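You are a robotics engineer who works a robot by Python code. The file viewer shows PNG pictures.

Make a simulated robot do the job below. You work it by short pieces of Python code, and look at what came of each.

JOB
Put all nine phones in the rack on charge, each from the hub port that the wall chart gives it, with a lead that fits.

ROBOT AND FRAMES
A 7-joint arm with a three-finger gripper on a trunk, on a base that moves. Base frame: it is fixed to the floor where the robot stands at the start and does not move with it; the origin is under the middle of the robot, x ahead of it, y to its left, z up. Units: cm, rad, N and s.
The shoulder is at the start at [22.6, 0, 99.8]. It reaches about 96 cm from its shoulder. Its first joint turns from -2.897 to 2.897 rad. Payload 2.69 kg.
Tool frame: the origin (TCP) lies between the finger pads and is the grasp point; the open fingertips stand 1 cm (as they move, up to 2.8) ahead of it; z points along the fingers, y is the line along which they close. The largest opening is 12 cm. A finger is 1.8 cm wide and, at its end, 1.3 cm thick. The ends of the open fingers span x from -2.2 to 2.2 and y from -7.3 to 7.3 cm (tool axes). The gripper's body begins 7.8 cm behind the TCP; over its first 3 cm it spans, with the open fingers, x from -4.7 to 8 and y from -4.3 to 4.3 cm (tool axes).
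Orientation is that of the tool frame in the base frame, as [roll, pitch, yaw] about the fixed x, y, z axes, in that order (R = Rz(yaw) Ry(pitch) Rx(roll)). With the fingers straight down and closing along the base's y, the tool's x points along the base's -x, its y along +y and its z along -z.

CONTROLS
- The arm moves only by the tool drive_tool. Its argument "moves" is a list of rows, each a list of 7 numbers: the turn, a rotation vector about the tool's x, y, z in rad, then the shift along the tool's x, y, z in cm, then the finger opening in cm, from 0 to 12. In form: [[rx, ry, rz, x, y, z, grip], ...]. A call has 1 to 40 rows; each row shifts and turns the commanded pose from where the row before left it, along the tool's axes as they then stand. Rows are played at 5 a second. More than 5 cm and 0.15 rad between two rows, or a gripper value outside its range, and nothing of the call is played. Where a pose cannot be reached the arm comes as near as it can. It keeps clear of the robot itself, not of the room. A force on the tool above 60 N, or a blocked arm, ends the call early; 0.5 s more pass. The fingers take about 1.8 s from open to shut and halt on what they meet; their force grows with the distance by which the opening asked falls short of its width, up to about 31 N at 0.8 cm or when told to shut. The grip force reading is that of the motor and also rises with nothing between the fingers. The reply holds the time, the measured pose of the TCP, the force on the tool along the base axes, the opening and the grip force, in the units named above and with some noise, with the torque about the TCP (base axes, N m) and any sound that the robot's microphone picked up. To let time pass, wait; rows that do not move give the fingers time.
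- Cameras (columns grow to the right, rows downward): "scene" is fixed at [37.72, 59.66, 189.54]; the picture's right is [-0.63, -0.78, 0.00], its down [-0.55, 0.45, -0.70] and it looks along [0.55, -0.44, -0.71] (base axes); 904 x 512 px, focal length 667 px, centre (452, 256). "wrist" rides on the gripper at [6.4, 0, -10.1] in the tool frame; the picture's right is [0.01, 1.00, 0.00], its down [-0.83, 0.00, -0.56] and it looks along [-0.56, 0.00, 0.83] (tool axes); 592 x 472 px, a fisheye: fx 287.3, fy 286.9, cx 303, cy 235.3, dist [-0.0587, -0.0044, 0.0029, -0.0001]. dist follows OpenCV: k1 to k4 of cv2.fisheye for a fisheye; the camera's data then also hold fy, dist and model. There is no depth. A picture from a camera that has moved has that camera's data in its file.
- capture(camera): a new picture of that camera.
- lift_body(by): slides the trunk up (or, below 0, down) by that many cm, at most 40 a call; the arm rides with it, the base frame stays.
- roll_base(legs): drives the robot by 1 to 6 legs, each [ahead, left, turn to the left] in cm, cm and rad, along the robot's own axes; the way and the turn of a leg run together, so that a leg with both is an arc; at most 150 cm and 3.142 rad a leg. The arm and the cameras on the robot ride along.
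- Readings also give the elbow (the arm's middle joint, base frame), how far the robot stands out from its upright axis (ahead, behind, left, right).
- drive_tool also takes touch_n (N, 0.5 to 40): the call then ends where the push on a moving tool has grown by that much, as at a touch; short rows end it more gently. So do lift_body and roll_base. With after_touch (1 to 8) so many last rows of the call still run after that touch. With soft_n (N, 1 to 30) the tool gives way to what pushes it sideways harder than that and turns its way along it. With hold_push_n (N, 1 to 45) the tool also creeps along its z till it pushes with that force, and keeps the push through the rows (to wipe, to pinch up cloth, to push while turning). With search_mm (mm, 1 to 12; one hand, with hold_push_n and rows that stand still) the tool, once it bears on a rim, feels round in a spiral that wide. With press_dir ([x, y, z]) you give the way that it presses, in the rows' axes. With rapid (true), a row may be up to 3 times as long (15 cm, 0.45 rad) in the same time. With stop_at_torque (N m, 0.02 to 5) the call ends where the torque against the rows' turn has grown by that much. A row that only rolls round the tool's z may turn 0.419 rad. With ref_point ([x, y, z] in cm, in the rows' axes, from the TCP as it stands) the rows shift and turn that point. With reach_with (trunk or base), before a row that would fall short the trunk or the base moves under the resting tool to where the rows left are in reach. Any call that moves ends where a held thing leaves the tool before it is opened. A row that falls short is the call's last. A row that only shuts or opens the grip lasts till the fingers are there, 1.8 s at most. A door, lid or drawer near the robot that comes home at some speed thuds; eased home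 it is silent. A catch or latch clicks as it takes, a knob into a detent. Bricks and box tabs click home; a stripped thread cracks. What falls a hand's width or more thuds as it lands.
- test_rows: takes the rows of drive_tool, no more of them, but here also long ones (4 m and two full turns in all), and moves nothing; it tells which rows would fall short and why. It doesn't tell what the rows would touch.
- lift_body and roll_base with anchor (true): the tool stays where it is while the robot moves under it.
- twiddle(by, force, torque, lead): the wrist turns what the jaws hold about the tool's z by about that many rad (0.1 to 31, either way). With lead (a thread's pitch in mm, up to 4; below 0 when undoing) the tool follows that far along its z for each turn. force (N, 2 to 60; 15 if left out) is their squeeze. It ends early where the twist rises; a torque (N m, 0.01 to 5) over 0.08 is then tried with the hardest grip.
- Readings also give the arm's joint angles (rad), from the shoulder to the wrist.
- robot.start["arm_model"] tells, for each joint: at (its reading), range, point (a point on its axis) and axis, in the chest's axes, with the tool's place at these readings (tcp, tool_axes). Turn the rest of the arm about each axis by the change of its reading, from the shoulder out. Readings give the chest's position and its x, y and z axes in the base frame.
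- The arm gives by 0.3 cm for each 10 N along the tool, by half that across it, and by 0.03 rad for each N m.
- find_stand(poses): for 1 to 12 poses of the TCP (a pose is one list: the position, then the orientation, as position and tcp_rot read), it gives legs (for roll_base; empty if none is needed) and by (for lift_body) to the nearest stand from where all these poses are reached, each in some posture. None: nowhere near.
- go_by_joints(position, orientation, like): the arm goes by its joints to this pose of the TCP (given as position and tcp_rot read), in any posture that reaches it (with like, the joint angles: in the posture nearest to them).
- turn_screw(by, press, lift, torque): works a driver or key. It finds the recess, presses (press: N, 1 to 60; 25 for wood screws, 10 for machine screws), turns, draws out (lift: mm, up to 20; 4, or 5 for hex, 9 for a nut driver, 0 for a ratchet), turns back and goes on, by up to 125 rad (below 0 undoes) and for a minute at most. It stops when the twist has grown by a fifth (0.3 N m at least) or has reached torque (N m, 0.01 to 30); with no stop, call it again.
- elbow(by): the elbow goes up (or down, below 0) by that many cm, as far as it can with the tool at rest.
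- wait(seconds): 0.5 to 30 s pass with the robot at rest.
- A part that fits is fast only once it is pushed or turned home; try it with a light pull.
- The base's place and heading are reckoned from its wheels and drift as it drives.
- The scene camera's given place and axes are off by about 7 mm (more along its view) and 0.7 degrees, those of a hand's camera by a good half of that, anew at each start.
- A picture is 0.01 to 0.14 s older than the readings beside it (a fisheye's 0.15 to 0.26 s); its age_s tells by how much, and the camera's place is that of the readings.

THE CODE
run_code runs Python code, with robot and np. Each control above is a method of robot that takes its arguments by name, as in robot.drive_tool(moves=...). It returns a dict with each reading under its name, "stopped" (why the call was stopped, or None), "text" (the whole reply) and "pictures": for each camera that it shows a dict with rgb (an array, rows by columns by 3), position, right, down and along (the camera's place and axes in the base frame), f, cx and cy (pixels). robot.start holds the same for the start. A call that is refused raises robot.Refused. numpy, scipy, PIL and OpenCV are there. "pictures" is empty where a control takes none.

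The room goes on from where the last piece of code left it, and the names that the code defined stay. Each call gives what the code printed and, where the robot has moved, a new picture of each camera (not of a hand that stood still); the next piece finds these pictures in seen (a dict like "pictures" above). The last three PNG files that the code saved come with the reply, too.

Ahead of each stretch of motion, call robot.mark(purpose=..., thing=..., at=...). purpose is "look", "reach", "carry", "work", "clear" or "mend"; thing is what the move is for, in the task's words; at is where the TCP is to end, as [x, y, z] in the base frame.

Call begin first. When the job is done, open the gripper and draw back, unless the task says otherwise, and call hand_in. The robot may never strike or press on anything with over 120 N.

Request:
begin()

```text
The code runs in /workdir/runs/start0.
time: 0.0
position: [31.28, 36.01, 102.0]
tcp_rot: [-3.142, 0.0, -3.14]
wrist_force: [0.1, -1.1, -1.1]
torque: [-0.07, -0.01, 0.0]
opening: 12.03
grip_force: 0.2
joint angles: [-0.136, 2.093, -1.145, 1.993, -0.92, 1.693, -0.857]
elbow: [52.37, 7.29, 118.94]
trunk travel left (down, up): [-57.5, 3.8]
robot x, y, heading: [0.17, -0.0, 0.0]
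stands out: [60.2, 30.6, 44.1, 30.6]
chest position: [12.64, -0.02, 99.72]
chest axes: [[1.0, 0.0, 0.0], [0.0, 1.0, 0.0], [0.0, 0.0, 1.0]]
at 0 s; pictures: scene, wrist
```

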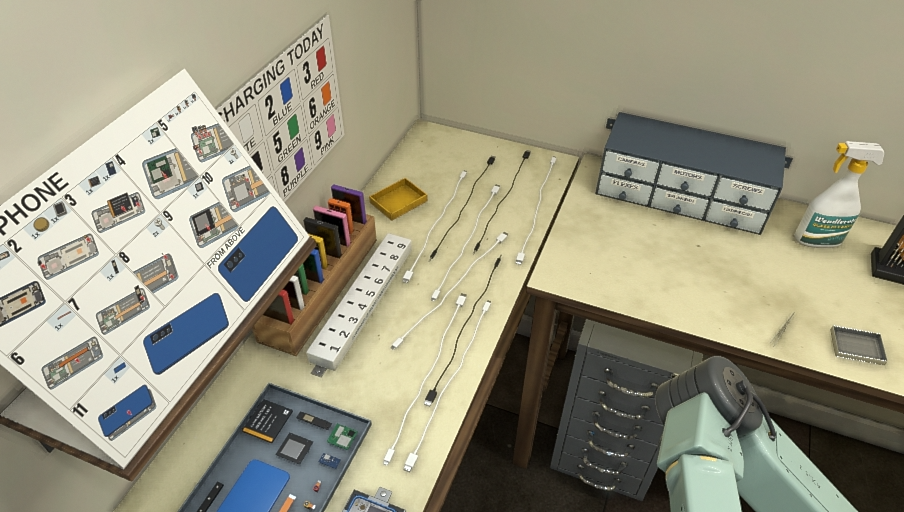

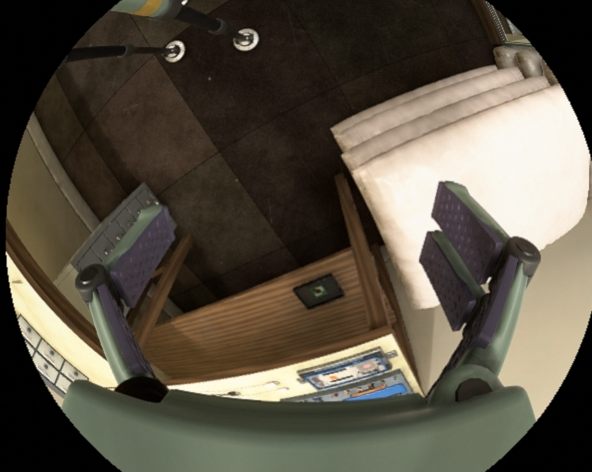

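```python
import json, os
from PIL import Image
print(os.getcwd(), os.listdir('.'))
for k,v in robot.start.items():
    if k!='pictures': print(k, v)
for c,p in robot.start['pictures'].items():
    print(c,{k:(v if k!='rgb' else v.shape) for k,v in p.items()})
S=robot.start['pictures']['scene']
im=Image.fromarray(S['rgb'])
im.crop((200,0,400,220)).resize((1000,1100),Image.LANCZOS).save('a.png')
im.crop((240,160,440,390)).resize((1200,1380),Image.LANCZOS).save('b.png')
im.crop((360,130,580,490)).resize((880,1440),Image.LANCZOS).save('c.png')
print([m for m in dir(robot) if not m.startswith('_')])
```

```text
/workdir/runs/start0 ['now.json', '.link', '.new', '.mark', '.shown', 'printed.txt', 'pics']
stopped None
text time: 0.0
position: [31.28, 36.01, 102.0]
tcp_rot: [-3.142, 0.0, -3.14]
wrist_force: [0.1, -1.1, -1.1]
torque: [-0.07, -0.01, 0.0]
opening: 12.03
grip_force: 0.2
joint angles: [-0.136, 2.093, -1.145, 1.993, -0.92, 1.693, -0.857]
elbow: [52.37, 7.29, 118.94]
trunk travel left (down, up): [-57.5, 3.8]
robot x, y, heading: [0.17, -0.0, 0.0]
stands out: [60.2, 30.6, 44.1, 30.6]
chest position: [12.64, -0.02, 99.72]
chest axes: [[1.0, 0.0, 0.0], [0.0, 1.0, 0.0], [0.0, 0.0, 1.0]]
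time 0.0
position [31.28, 36.01, 102.0]
tcp_rot [-3.142, 0.0, -3.14]
wrist_force [0.1, -1.1, -1.1]
torque [-0.07, -0.01, 0.0]
opening 12.03
grip_force 0.2
joint angles [-0.136, 2.093, -1.145, 1.993, -0.92, 1.693, -0.857]
elbow [52.37, 7.29, 118.94]
trunk travel left (down, up) [-57.5, 3.8]
robot x, y, heading [0.17, -0.0, 0.0]
stands out [60.2, 30.6, 44.1, 30.6]
chest position [12.64, -0.02, 99.72]
chest axes [[1.0, 0.0, 0.0], [0.0, 1.0, 0.0], [0.0, 0.0, 1.0]]
arm_model {'at': [-0.13614, 2.09282, -1.14511, 1.99282, -0.91961, 1.69314, -0.85626], 'range': [[-2.86234, 2.86234], [-1.15192, 2.16421], [-2.56563, 2.56563], [0.03491, 2.56563], [-2.86234, 2.86234], [-2.00713, 2.00713], [-3.00197, 3.00197]], 'point': [[10.0, 0.0, 10.0], [10.0, 0.0, 0.0], [19.28, 1.27, 5.39], [39.76, 7.32, 19.21], [34.55, 17.6, 22.74], [18.63, 35.94, 25.74], [18.62, 35.94, 18.74]], 'axis': [[0.0, 0.0, -1.0], [0.1358, -0.9907, 0.0], [0.8588, 0.1177, 0.4986], [-0.3938, -0.4708, 0.7894], [-0.6507, 0.7494, 0.1223], [-0.7551, -0.6557, 0.0001], [-0.0003, 0.0002, -1.0]], 'slides': [False, False, False, False, False, False, False], 'tcp': [18.62, 35.95, 2.2], 'tool_axes': [[-1.0, -0.0004, 0.0003], [-0.0004, 1.0, 0.0002], [-0.0003, 0.0002, -1.0]]}
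scene {'position': array([ 37.72,  59.66, 189.54]), 'right': array([-0.6264, -0.7795,  0.    ]), 'down': array([-0.5549,  0.4459, -0.7024]), 'along': array([ 0.5475, -0.4399, -0.7118]), 'f': 667.0, 'cx': 452.0, 'cy': 256.0, 'age_s': 0.038, 'rgb': (512, 904, 3)}
wrist {'position': array([ 24.77,  35.91, 112.3 ]), 'right': array([-5.1e-03,  1.0e+00,  1.0e-04]), 'down': array([0.8303, 0.0042, 0.5573]), 'along': array([ 0.5573,  0.0028, -0.8303]), 'f': 287.3, 'cx': 303.0, 'cy': 235.3, 'fy': 286.9, 'dist': array([-0.0587, -0.0044,  0.0029, -0.0001]), 'model': 'fisheye', 'age_s': 0.181, 'rgb': (472, 592, 3)}
['Refused', 'start']
at 0 s; pictures: a.png, b.png, c.png
```

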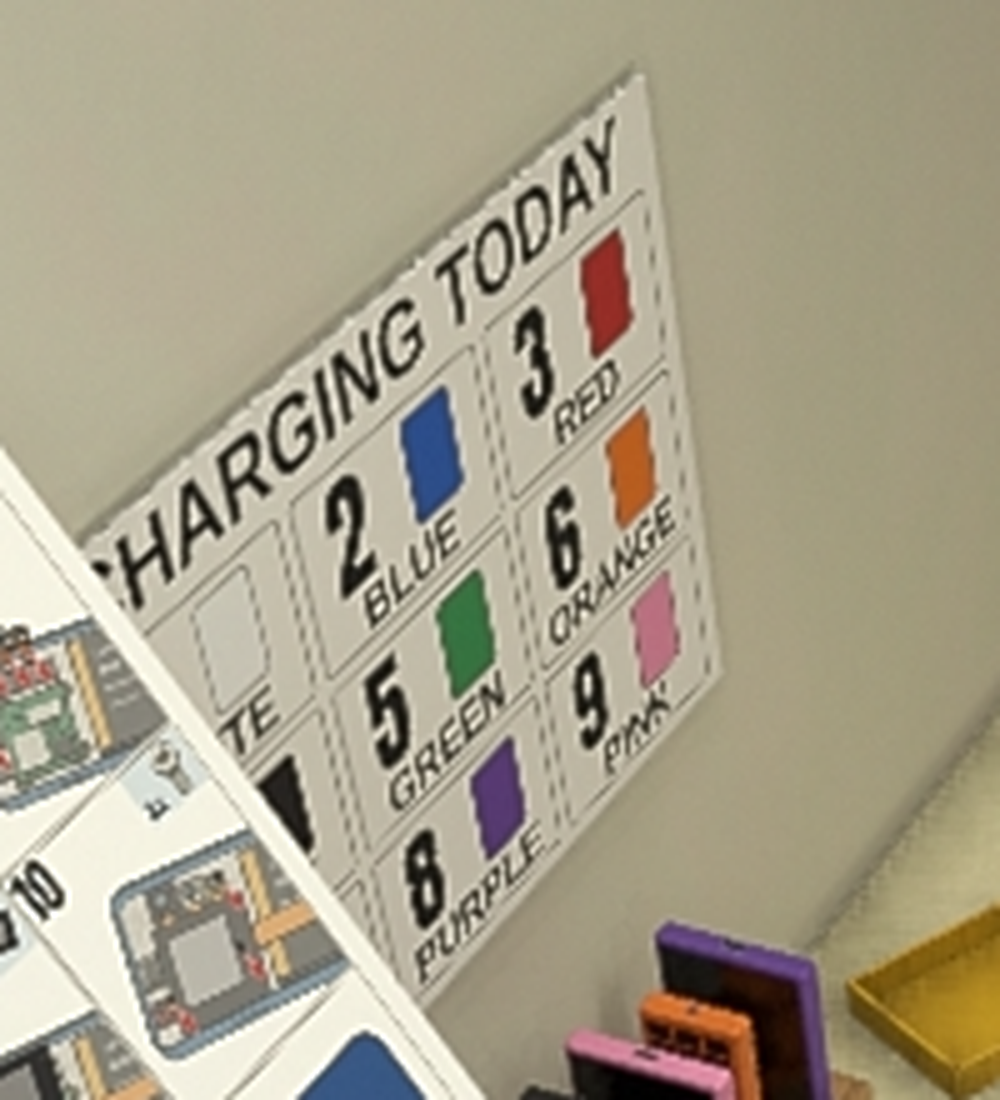

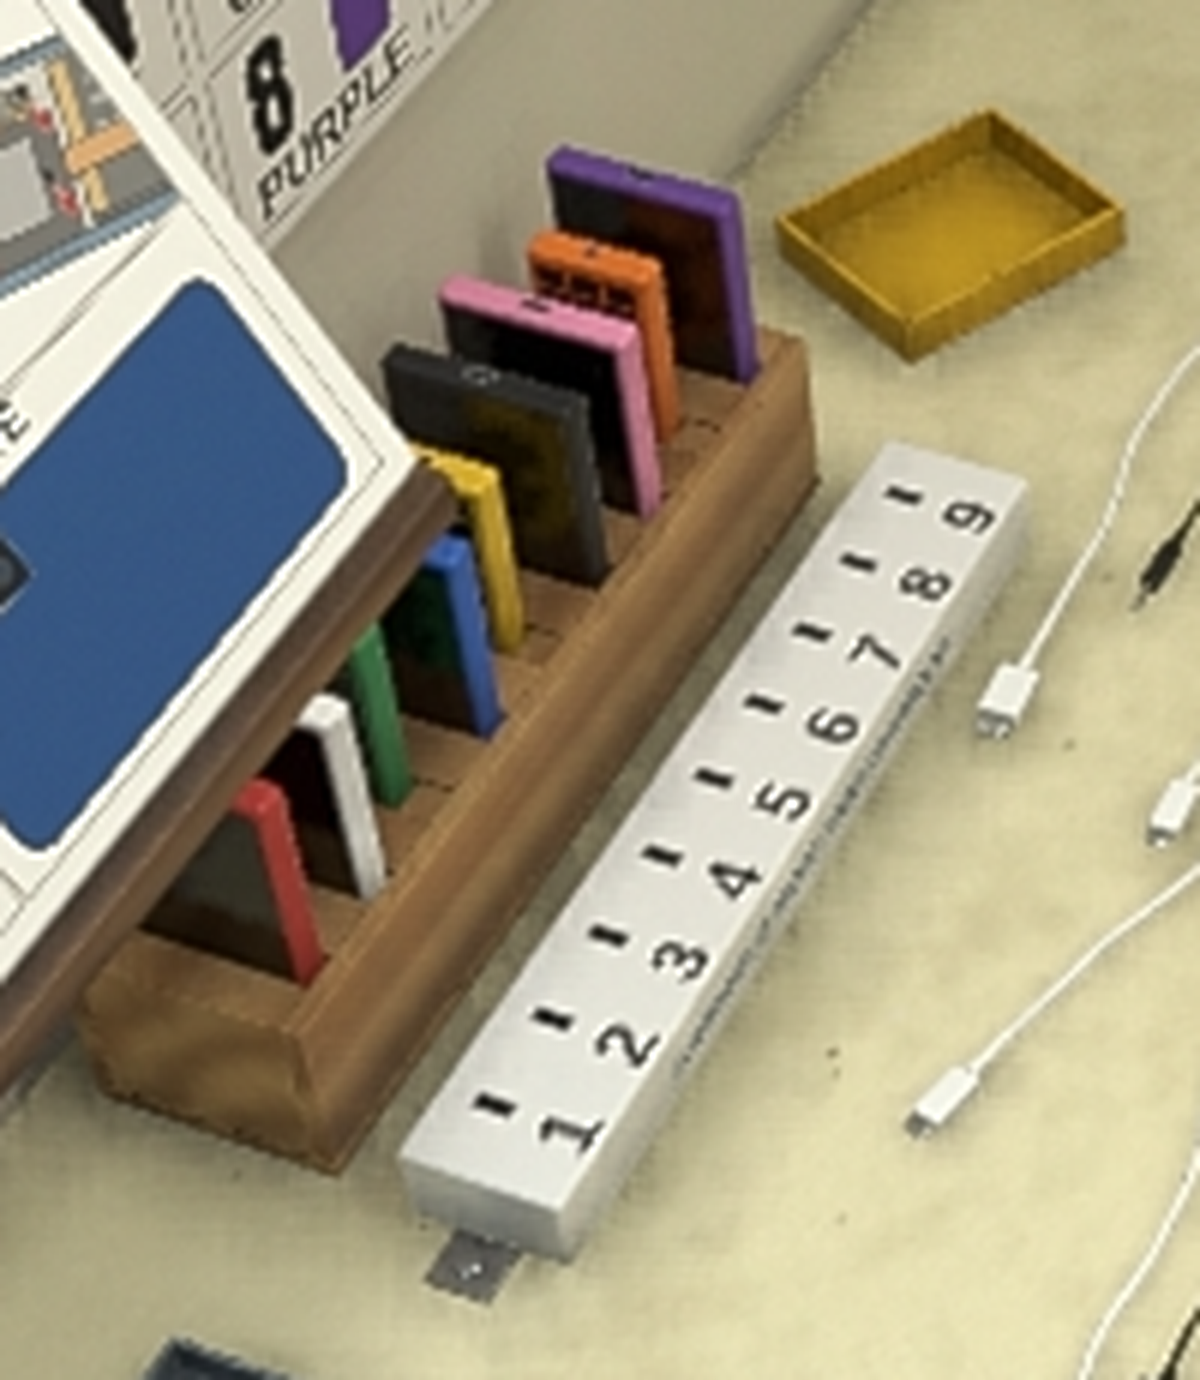

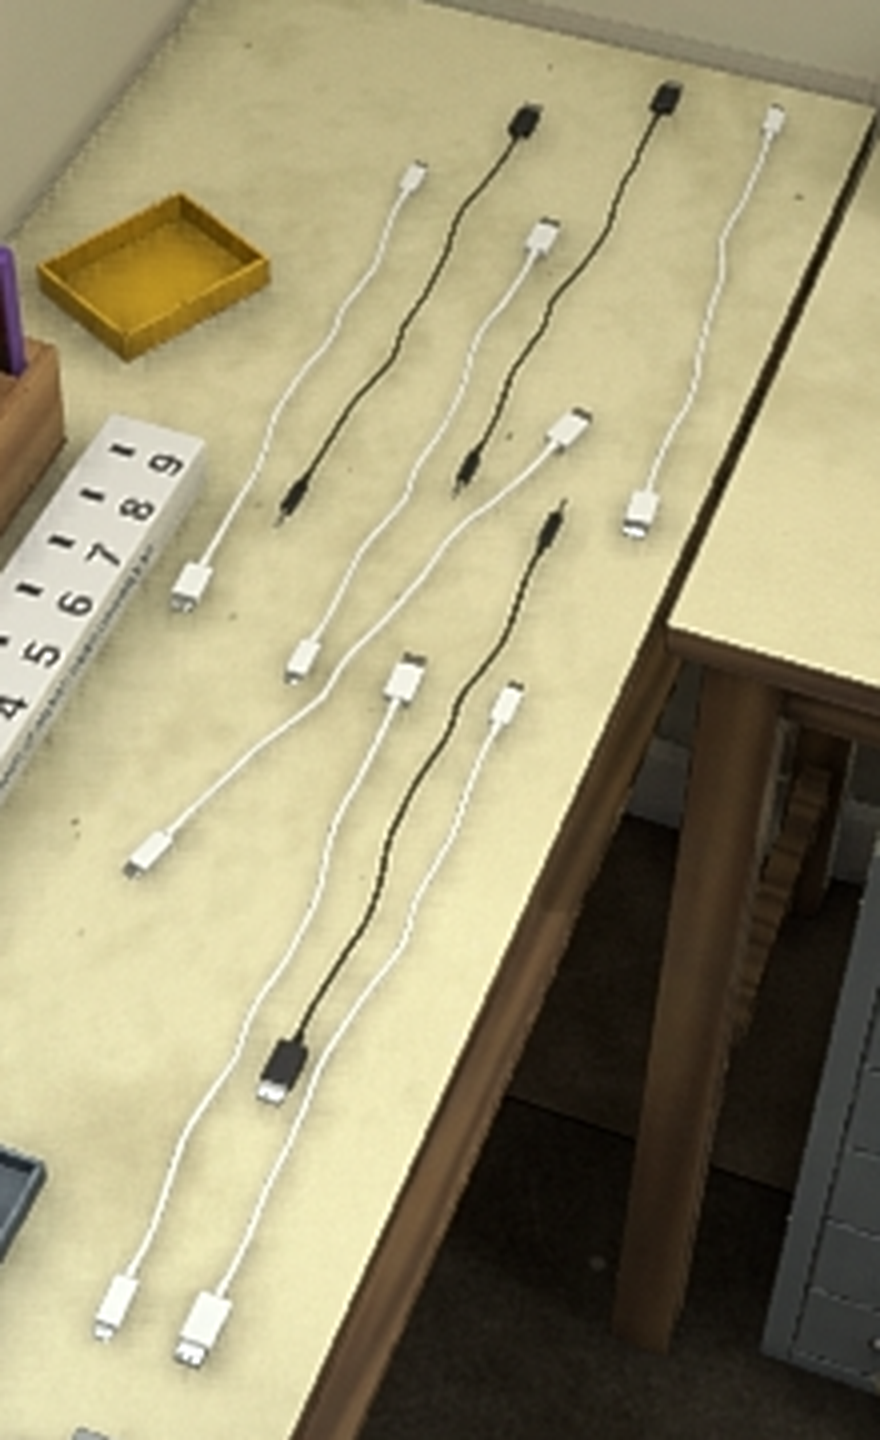

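```python
import cv2
from scipy.spatial.transform import Rotation as Rot
np.set_printoptions(precision=3,suppress=True,linewidth=160)
def camR(P): return np.array([P['right'],P['down'],P['along']],float).T
def ray(P,u,v):
    if P.get('model')=='fisheye':
        x=(u-P['cx'])/P['f']; y=(v-P['cy'])/P['fy']; rd=np.hypot(x,y); k=P['dist']; th=rd
        for _ in range(20):
            f=th*(1+k[0]*th**2+k[1]*th**4+k[2]*th**6+k[3]*th**8)-rd
            df=1+3*k[0]*th**2+5*k[1]*th**4+7*k[2]*th**6+9*k[3]*th**8
            th-=f/df
        d=np.array([np.sin(th)*x/max(rd,1e-9),np.sin(th)*y/max(rd,1e-9),np.cos(th)])
    else:
        d=np.array([(u-P['cx'])/P['f'],(v-P['cy'])/P['f'],1.])
    d=camR(P)@d
    return d/np.linalg.norm(d)
def proj(P,X):
    X=np.asarray(X,float); c=(X-np.asarray(P['position']))@camR(P)
    if P.get('model')=='fisheye':
        r=np.hypot(c[...,0],c[...,1]); th=np.arctan2(r,c[...,2]); k=P['dist']
        rd=th*(1+k[0]*th**2+k[1]*th**4+k[2]*th**6+k[3]*th**8)
        return np.stack([P['cx']+P['f']*rd*c[...,0]/np.maximum(r,1e-9),P['cy']+P['fy']*rd*c[...,1]/np.maximum(r,1e-9)],-1)
    return np.stack([P['cx']+P['f']*c[...,0]/c[...,2],P['cy']+P['f']*c[...,1]/c[...,2]],-1)
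def onz(P,u,v,z):
    d=ray(P,u,v); o=np.asarray(P['position']); return o+d*(z-o[2])/d[2]
def tri(obs):
    A=np.zeros((3,3));b=np.zeros(3)
    for P,u,v in obs:
        d=ray(P,u,v);M=np.eye(3)-np.outer(d,d);A+=M;b+=M@np.asarray(P['position'])
    X=np.linalg.solve(A,b)
    return X,[proj(P,X)-np.array([u,v]) for P,u,v in obs]
def crop(P,box,s,name,grid=True):
    rgb=P['rgb'] if isinstance(P,dict) else P
    x0,y0,x1,y1=[int(round(b)) for b in box]
    a=np.array(Image.fromarray(np.clip(rgb,0,255).astype(np.uint8)).crop((x0,y0,x1,y1)).resize(((x1-x0)*s,(y1-y0)*s),Image.BICUBIC))
    if grid:
        st=10 if s>=5 else (20 if s>=3 else 50)
        for x in range((x0//st+1)*st,x1,st):
            X=int((x-x0+0.5)*s); cv2.line(a,(X,0),(X,8),(255,0,0),1); cv2.putText(a,str(x),(X-12,20),0,0.4,(255,0,0),1)
        for y in range((y0//st+1)*st,y1,st):
            Y=int((y-y0+0.5)*s); cv2.line(a,(0,Y),(8,Y),(255,0,0),1); cv2.putText(a,str(y),(10,Y+4),0,0.4,(255,0,0),1)
    if name: Image.fromarray(a).save(name)
    return a
W0=robot.start['pictures']['wrist']
acc=[robot.capture(camera='scene') for _ in range(8)]
print(acc[0].keys())
S=dict(acc[0]['pictures']['scene']); S['rgb']=np.mean([a['pictures']['scene']['rgb'] for a in acc],0); S0=S
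crop(W0,(130,330,450,420),4,'a.png')
crop(S,(170,360,470,512),4,'b.png')
for z in (70,75,80,85,90):
    print(z,[onz(S,u,v,z)[:2] for u,v in [(419,120),(580,155),(528,285),(435,512),(322,348),(390,243),(411,463),(388,458)]])
```

```text
dict_keys(['stopped', 'text', 'taken', 'pictures'])
70 [array([183.131, -43.832]), array([138.676, -70.062]), array([110.506, -22.358]), array([80.412, 29.343]), array([125.385,  26.183]), array([143.293,  -4.747]), array([90.92 , 27.055]), array([94.554, 29.913])]
75 [array([177.049, -39.503]), array([134.453, -64.636]), array([107.462, -18.928]), array([78.627, 30.611]), array([121.718,  27.583]), array([138.877,  -2.053]), array([88.695, 28.419]), array([92.177, 31.157])]
80 [array([170.967, -35.175]), array([130.231, -59.21 ]), array([104.417, -15.497]), array([76.841, 31.879]), array([118.051,  28.984]), array([134.461,   0.641]), array([86.47 , 29.783]), array([89.8  , 32.401])]
85 [array([164.885, -30.846]), array([126.008, -53.784]), array([101.373, -12.067]), array([75.055, 33.147]), array([114.385,  30.384]), array([130.045,   3.335]), array([84.245, 31.146]), array([87.422, 33.645])]
90 [array([158.802, -26.517]), array([121.785, -48.359]), array([98.329, -8.636]), array([73.269, 34.415]), array([110.718,  31.784]), array([125.63 ,   6.029]), array([82.019, 32.51 ]), array([85.045, 34.89 ])]
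at 0 s; pictures: a.png, b.png
```

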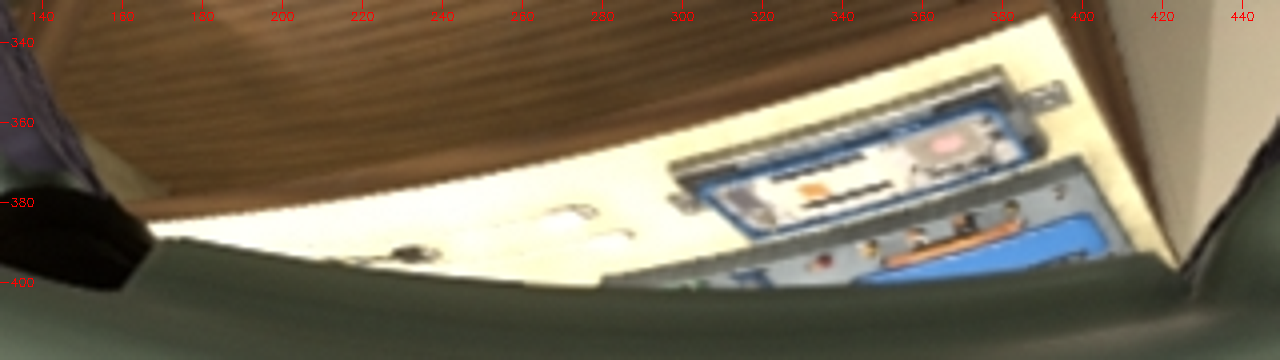

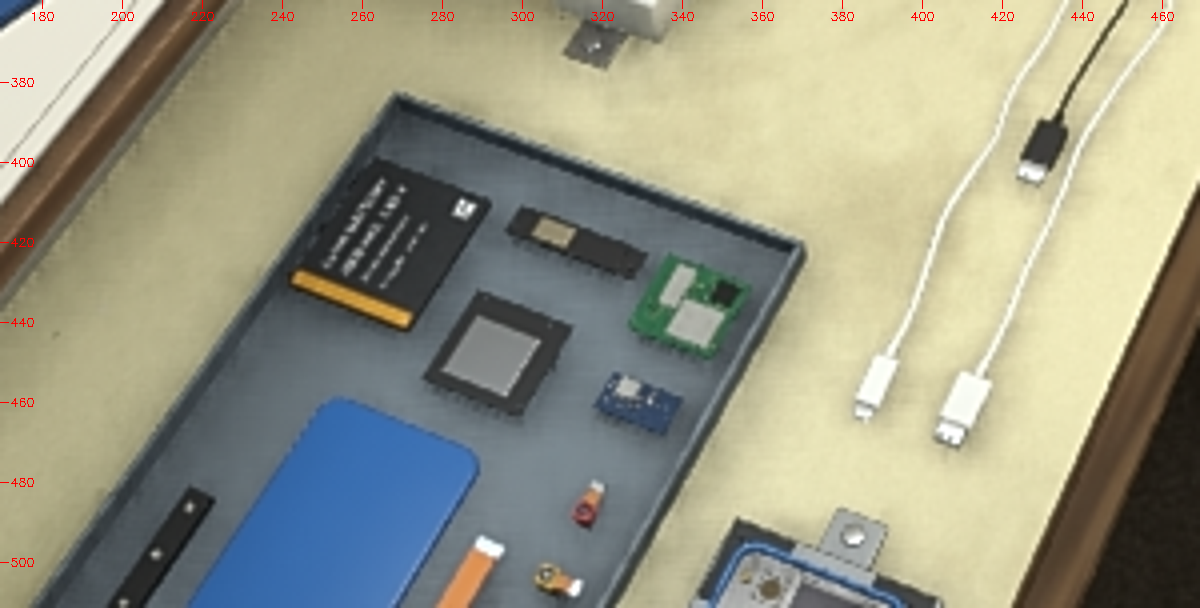

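```python
for s,w in [((383,494),(300.3,380)),((430.5,396),(232.5,393)),((407,467),(277,382)),((385.5,462),(286.5,388)),((370,421),(280,398.5))]:
    print(tri([(S,*s),(W0,*w)]))
def ortho(P,z,xr,yr,ppc,R2=np.eye(2),o=(0,0)):
    xs=np.arange(xr[1],xr[0],-1/ppc); ys=np.arange(yr[1],yr[0],-1/ppc)
    X,Y=np.meshgrid(xs,ys,indexing='ij')
    XY=np.stack([X,Y],-1)@R2.T+np.asarray(o)
    uv=proj(P,np.concatenate([XY,np.full(X.shape+(1,),z)],-1)).astype(np.float32)
    a=cv2.remap(np.clip(P['rgb'],0,255).astype(np.uint8),uv[...,0],uv[...,1],cv2.INTER_CUBIC)
    st=10 if ppc<15 else (5 if ppc<40 else 1)
    for x in range(int(np.ceil(xr[0]/st))*st,int(xr[1])+1,st):
        r=int((xr[1]-x)*ppc); cv2.line(a,(0,r),(10,r),(255,0,0),1); cv2.putText(a,str(x),(12,r+4),0,0.45,(255,0,0),1)
    for y in range(int(np.ceil(yr[0]/st))*st,int(yr[1])+1,st):
        c=int((yr[1]-y)*ppc); cv2.line(a,(c,0),(c,10),(255,0,0),1); cv2.putText(a,str(y),(c-10,24),0,0.45,(255,0,0),1)
    return a
Image.fromarray(ortho(S,78,(20,190),(-110,70),6)).save('a.png')
```

```text
(array([84.191, 36.431, 82.051]), [array([ 3.58 , -3.981]), array([ 3.651, -0.979])])
(array([94.011, 18.784, 82.397]), [array([ 3.376, -2.432]), array([ 2.89 , -0.305])])
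(array([85.4  , 30.793, 82.24 ]), [array([ 2.351, -2.305]), array([ 2.322, -0.512])])
(array([88.498, 33.004, 82.309]), [array([ 3.004, -3.02 ]), array([ 2.894, -0.682])])
(array([97.106, 30.692, 81.782]), [array([ 2.049, -1.919]), array([ 1.821, -0.403])])
at 0 s; pictures: a.png
```

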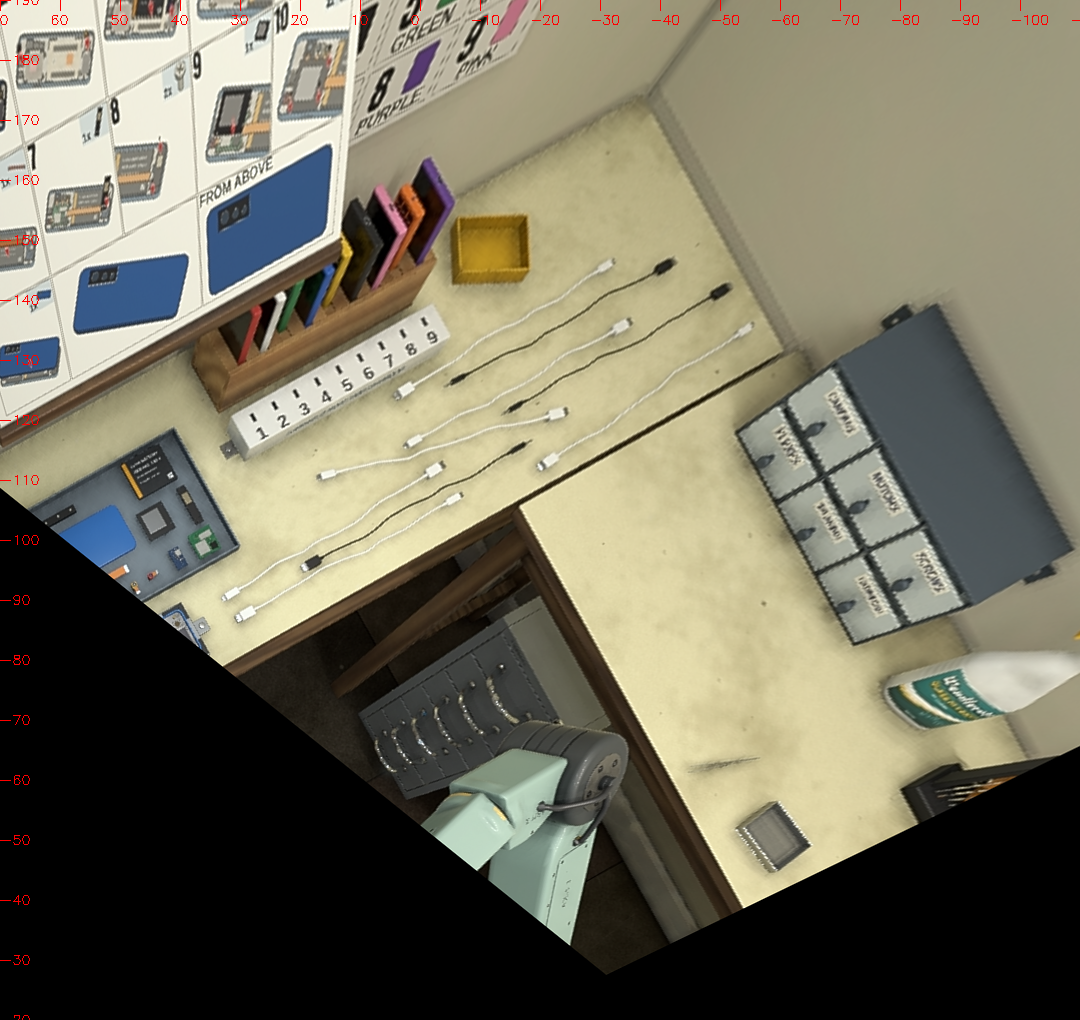

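```python
zt=82
e1=onz(S,528,285,zt);e2=onz(S,426,511,zt);e3=onz(S,579,156,zt)
print(e1,e2,e3)
d=e2-e3; hb=np.arctan2(d[1],d[0])-np.pi/2; print(np.degrees(hb))
w1=onz(S,419,120,zt);w2=onz(S,128,492,zt); d=w2-w1; print(np.degrees(np.arctan2(d[1],d[0])-np.pi/2))
def R2(h): return np.array([[np.cos(h),-np.sin(h)],[np.sin(h),np.cos(h)]])
def R3(h): return Rot.from_euler('z',h).as_matrix()
Image.fromarray(ortho(S,zt,(10,150),(-130,20),8,R2(hb))).save('a.png')
Image.fromarray(ortho(W0,0,(-60,120),(-90,120),5,R2(hb))).save('b.png')
crop(S,(0,200,330,512),4,'c.png')
B=lambda X: R3(hb).T@np.asarray(X)
print('wall',B(w1),B(w2),'edge',B(e1),B(e2),B(e3), 'left corner',B(onz(W0,392,333,zt)))
```

```text
[103.2   -14.125  82.   ] [77.186 33.438 82.   ] [128.403 -56.512  82.   ]
29.65698224942033
28.92251259620634
wall [ 129.908 -112.454   82.   ] [131.43    6.255  82.   ] edge [ 82.692 -63.339  82.   ] [83.62  -9.135 82.   ] [  83.62  -112.643   82.   ] left corner [84.121 12.638 82.   ]
at 0 s; pictures: a.png, b.png, c.png
```

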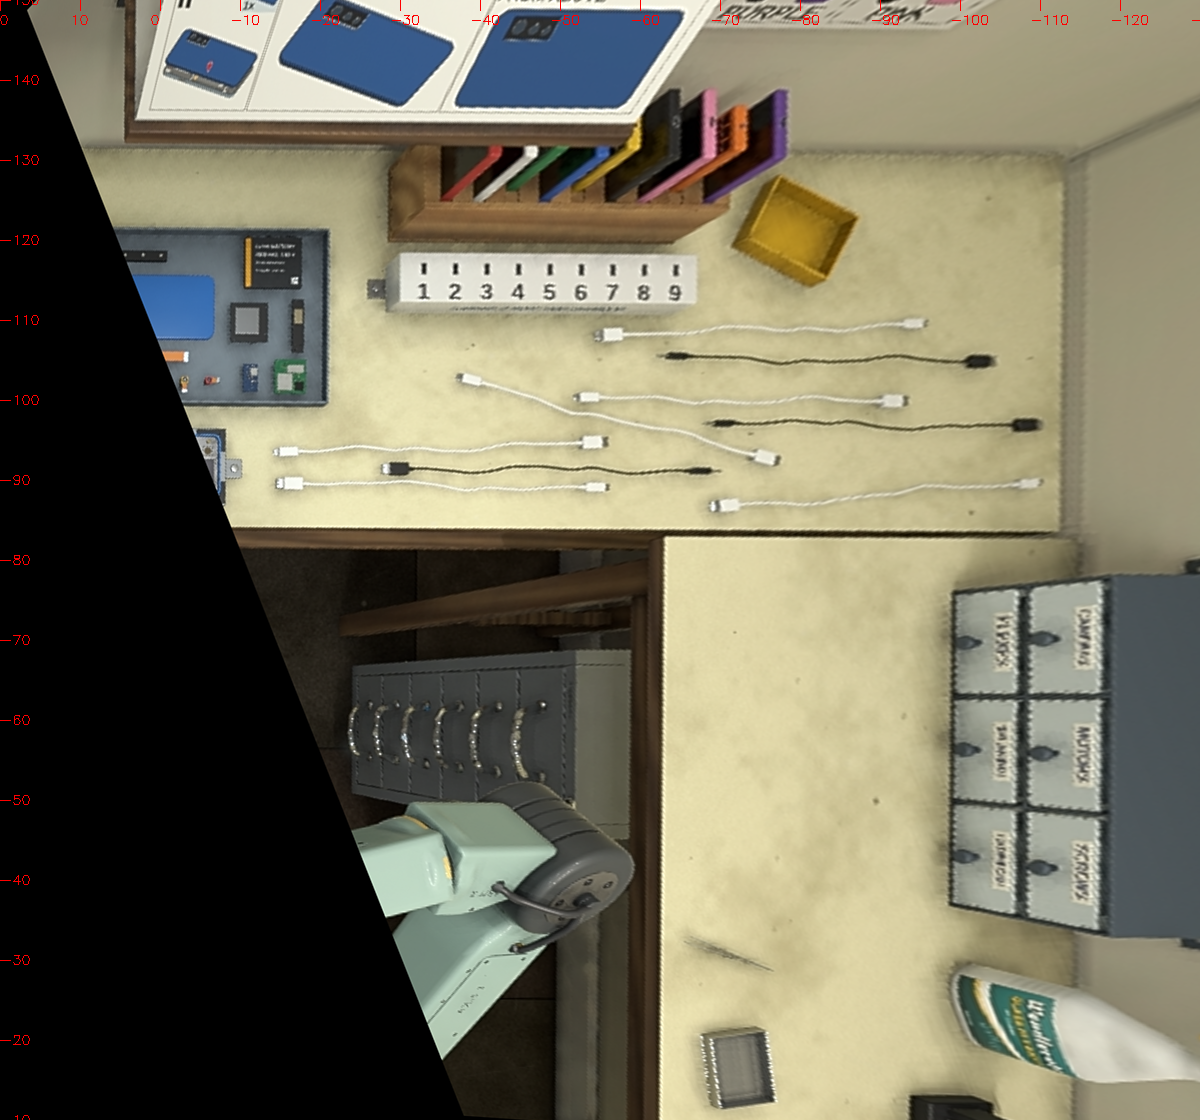

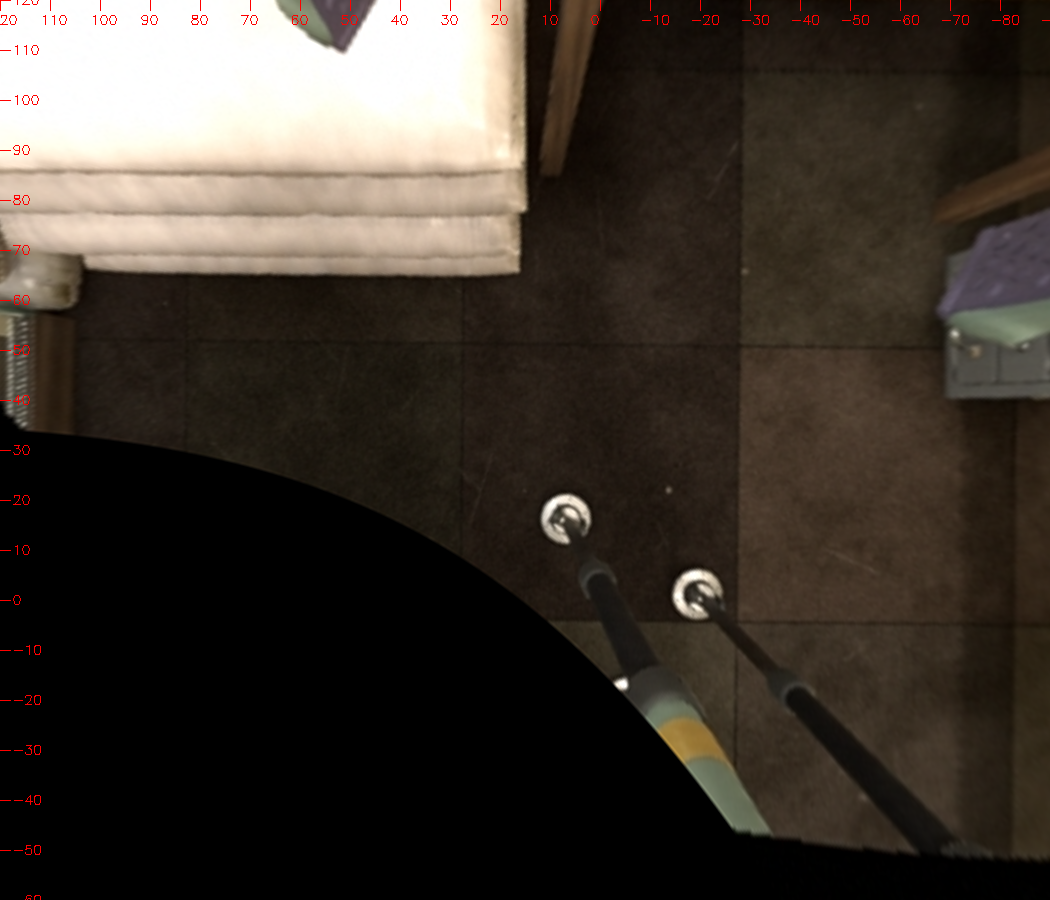

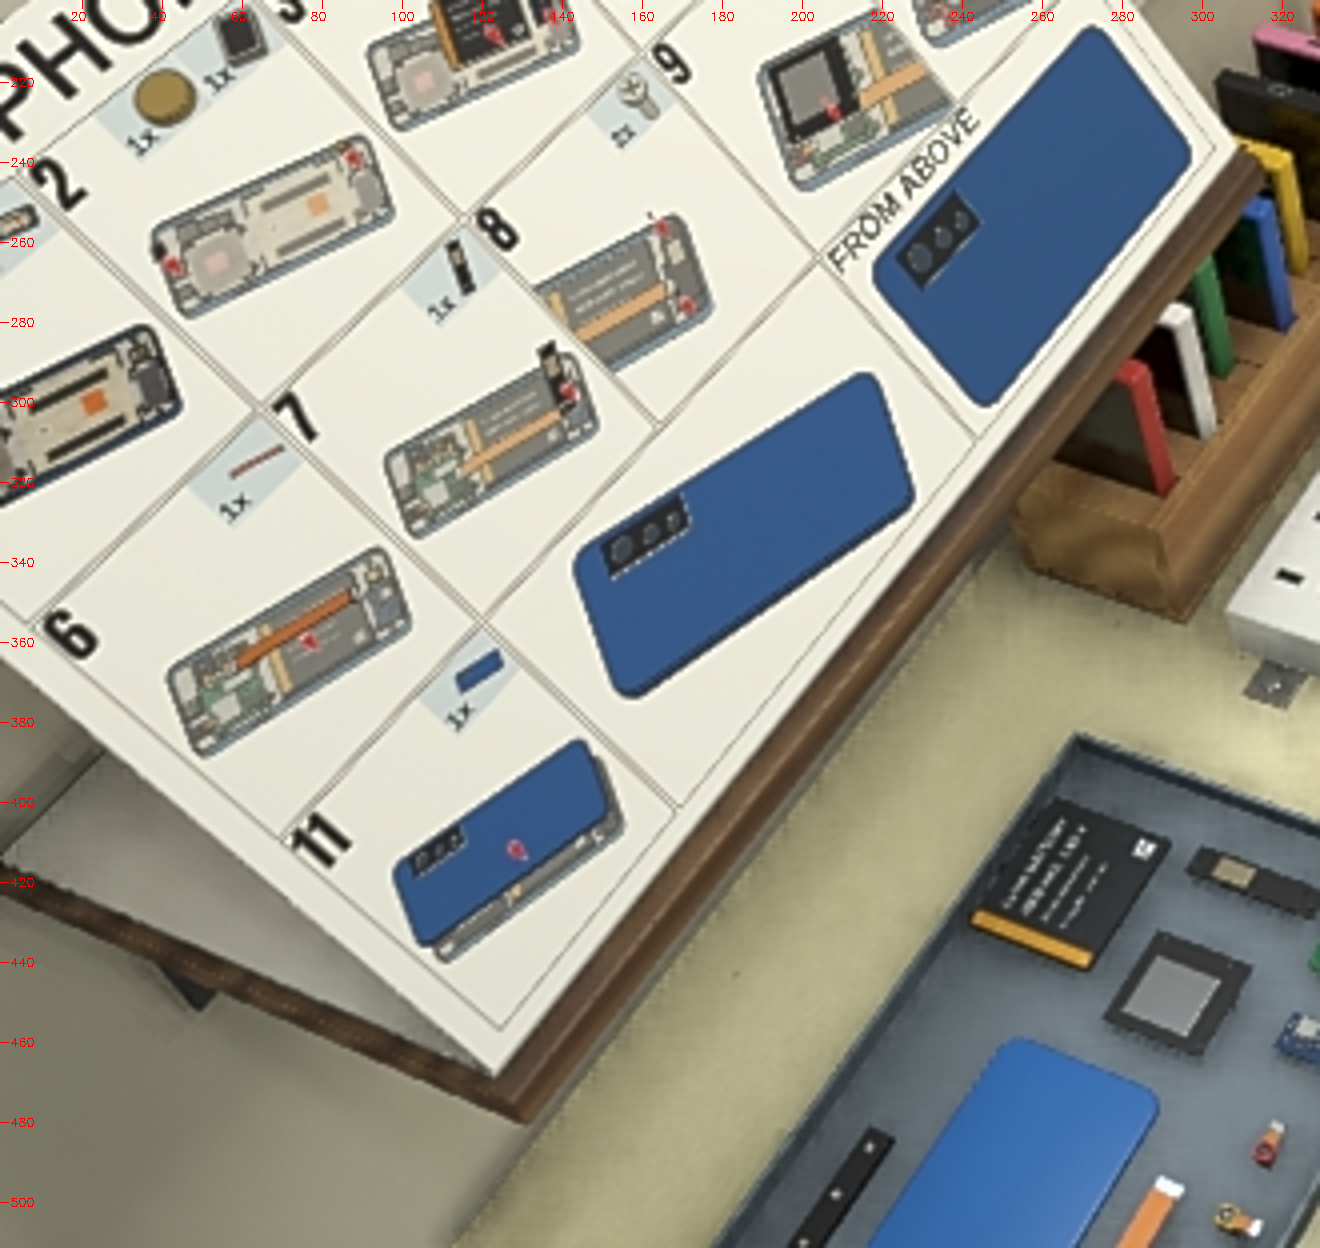

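```python
def ona(P,u,v,a,ax=0):
    d=B(ray(P,u,v)); o=B(P['position']); return o+d*(a-o[ax])/d[ax]
p=ona(S,0,413,131); print('shelf at wall',p, ona(S,24,388,131))
for z in (p[2],): print('front L',B(onz(S,129,476,z)),'front R',B(onz(S,314,240,z)))
print('poster top', ona(S,185,69,130))
print('chart',ona(S,329,14,130.5),ona(S,344,135,130.5))
# rack
print('rack foot',B(onz(S,295,355,82)),B(onz(S,376,240,82)))
a0=B(onz(S,295,355,82))[0]
print('rack top',ona(S,290,331,a0),ona(S,374,217,a0))
a1=B(onz(S,334,370,82))[0]
print('hub front',B(onz(S,334,370,82)),ona(S,332.5,361,a1))
for n,(u,v) in dict(red=(284,291),white=(296,277),blue=(317,250),yellow=(322,238),black=(337,226),pink=(346,215),orange=(350,204),purple=(363,193)).items():
    print(n,ona(S,u,v,a0+2))
AM=robot.start['arm_model']
AX=np.array(AM['axis']);AX/=np.linalg.norm(AX,axis=1)[:,None];PT=np.array(AM['point']);Q0=np.array(AM['at']);QR=np.array(AM['range'])
TA=np.array(AM['tool_axes']).T
def fk(q,full=False):
    R=np.eye(3);t=np.zeros(3);pts=[];axs=[]
    for i in range(7):
        pts.append(R@PT[i]+t);axs.append(R@AX[i])
        Ri=Rot.from_rotvec(AX[i]*(q[i]-Q0[i])).as_matrix()
        t=t+R@(PT[i]-Ri@PT[i]);R=R@Ri
    p=R@np.array(AM['tcp'])+t
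    return (p,R@TA,np.array(pts),np.array(axs)) if full else (p,R@TA)
print(fk(np.zeros(7),True))
```

```text
shelf at wall [131.     12.545 116.657] [131.      8.683 116.761]
front L [110.365  13.337 116.657] front R [110.207 -29.015 116.657]
poster top [130.    -33.362 140.009]
chart [130.5   -74.171 130.125] [130.5   -73.539 102.169]
rack foot [120.046 -28.549  82.   ] [119.61  -63.875  82.   ]
rack top [120.046 -29.     89.086] [120.046 -64.874  88.191]
hub front [111.159 -28.229  82.   ] [111.159 -28.362  84.783]
red [122.046 -32.464  96.088]
white [122.046 -36.664  95.725]
blue [122.046 -44.683  95.603]
yellow [122.046 -47.041  96.817]
black [122.046 -52.865  95.078]
pink [122.046 -56.792  94.875]
orange [122.046 -58.926  96.236]
purple [122.046 -64.707  94.769]
(array([  9.992,   0.005, -95.534]), array([[-1.,  0., -0.],
       [ 0.,  1., -0.],
       [ 0., -0., -1.]]), array([[ 10.   ,   0.   ,  10.   ],
       [ 10.   ,   0.   ,   0.   ],
       [ 10.002,  -0.002, -10.807],
       [ 13.527,   0.001, -35.998],
       [ 10.001,   0.002, -47.524],
       [  9.993,   0.005, -71.994],
       [  9.989,  -0.002, -78.994]]), array([[ 0.,  0., -1.],
       [ 0., -1.,  0.],
       [-0., -0., -1.],
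       [ 0., -1.,  0.],
       [ 0., -0., -1.],
       [ 0., -1.,  0.],
       [-0., -0., -1.]]))
at 0 s; pictures: none, as the robot has not moved
```

```python
Image.fromarray(ortho(W0,82,(10,130),(-110,30),8,R2(hb))).save('a.png')
print('leg foot scene',B(onz(S,521,464,0)),'wrist',B(onz(W0,189,237,0)))
print('cabinet corner scene',B(onz(S,552,467,2)),B(onz(S,640,501,2)),'wrist',B(onz(W0,145,184,2)))
crop(W0,(0,0,330,200),4,'b.png')
```

```text
leg foot scene [ 78.656 -65.522   0.   ] wrist [ 77.673 -68.657   0.   ]
cabinet corner scene [ 69.513 -66.981   2.   ] [ 42.94  -66.132   2.   ] wrist [ 41.976 -67.877   2.   ]
at 0 s; pictures: a.png, b.png
```

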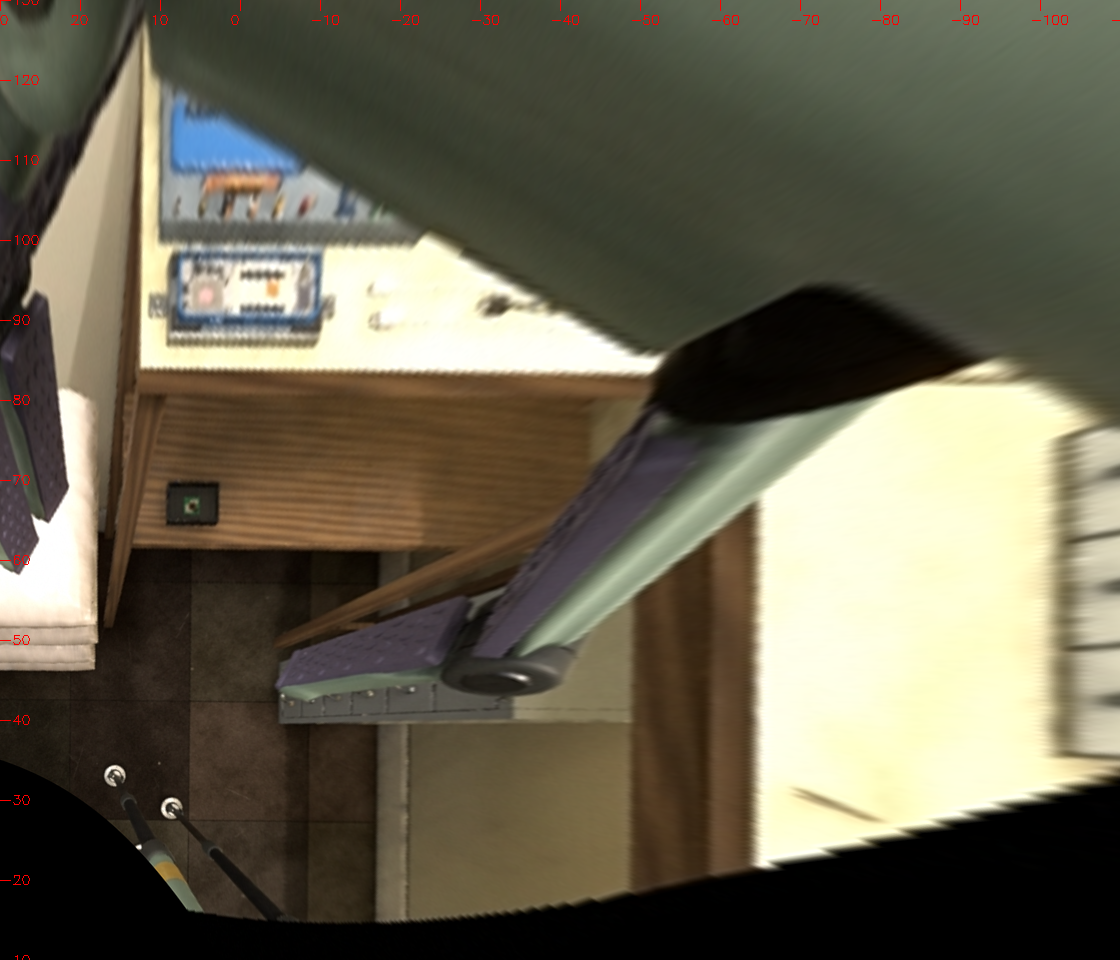

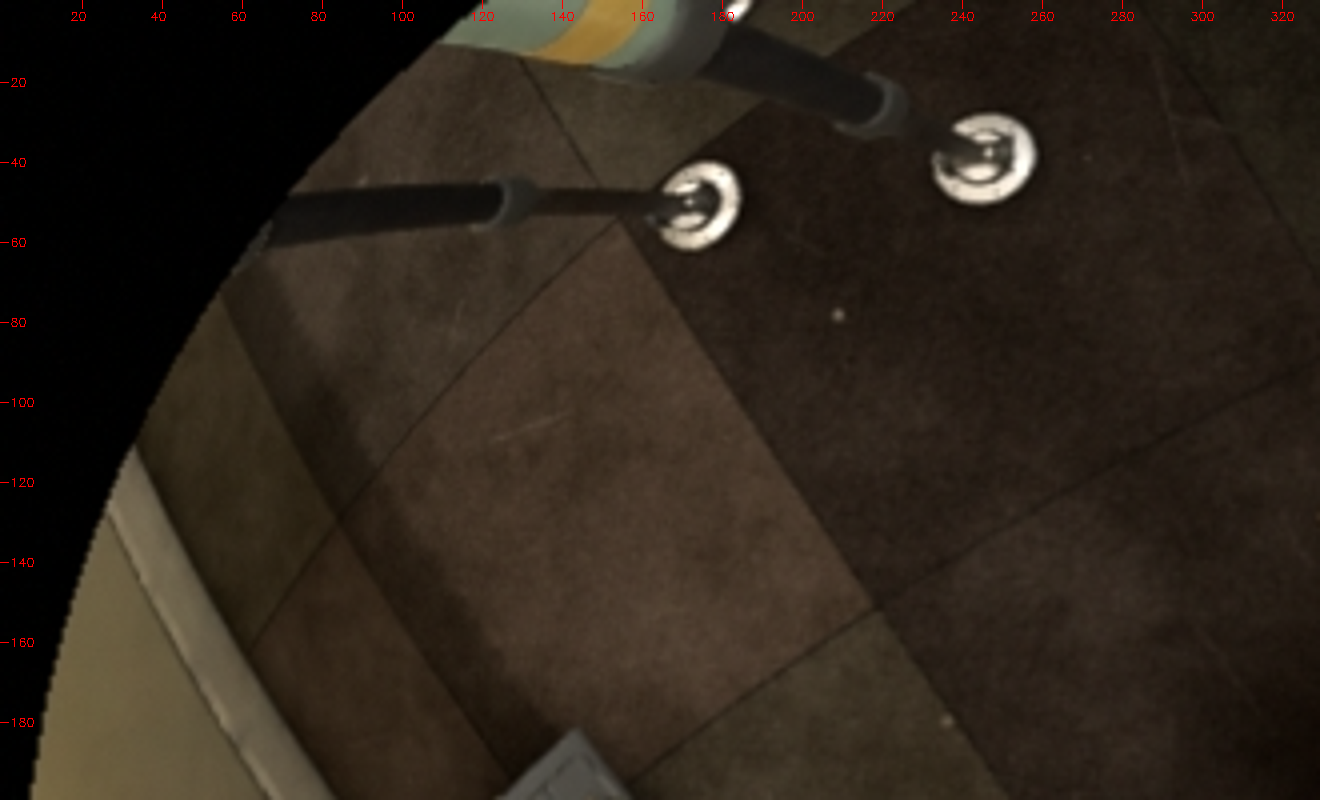

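```python
robot.mark(purpose="reach",thing="leads on the bench",at=[89.2,34.8,102])
r=robot.roll_base(legs=[[57.8,-1.2,0]])
print(r['text'])
```

```text
time: 3.4
position: [88.65, 34.65, 101.97]
tcp_rot: [3.14, -0.001, -3.137]
wrist_force: [0.2, 0.7, -0.1]
torque: [0.0, 0.02, 0.02]
opening: 12.03
grip_force: 0.1
joint angles: [-0.136, 2.093, -1.145, 1.993, -0.92, 1.693, -0.857]
elbow: [110.23, 6.33, 118.98]
trunk travel left (down, up): [-57.5, 3.8]
robot x, y, heading: [57.85, -0.99, 0.005]
stands out: [60.2, 30.6, 44.1, 30.6]
chest position: [70.17, -1.36, 99.77]
chest axes: [[1.0, 0.0051, 0.0003], [-0.0051, 1.0, 0.0], [-0.0003, 0.0, 1.0]]
at 3 s; pictures: scene, wrist
```

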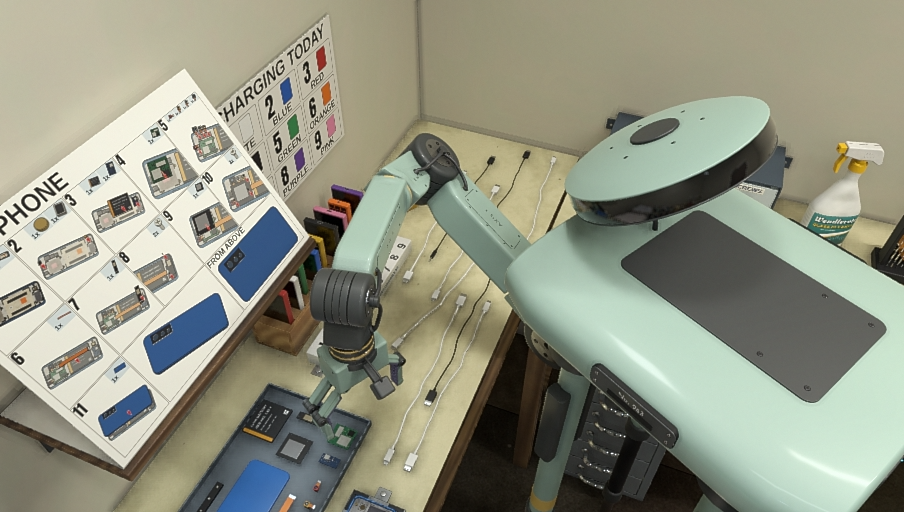

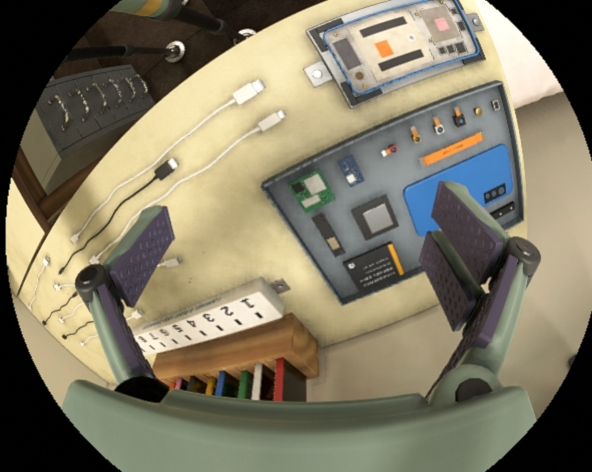

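```python
def cap(cam,n=4):
    a=[robot.capture(camera=cam)['pictures'][cam] for _ in range(n)]
    P=dict(a[-1]); P['rgb']=np.mean([x['rgb'] for x in a],0).astype(np.float32)
    for k in ('position','right','down','along'): P[k]=np.mean([x[k] for x in a],0)
    return P
W1=cap('wrist',6); S1=cap('scene',6); r1=r
crop(W1,(140,60,300,190),8,'a.png')
crop(S1,(290,320,420,450),8,'b.png')
a=crop(W1,(60,170,200,400),5,None); b=crop(W1,(410,170,550,400),5,None)
Image.fromarray(np.hstack([a,b])).save('c.png')
```

```text
at 3 s; pictures: a.png, b.png, c.png
```

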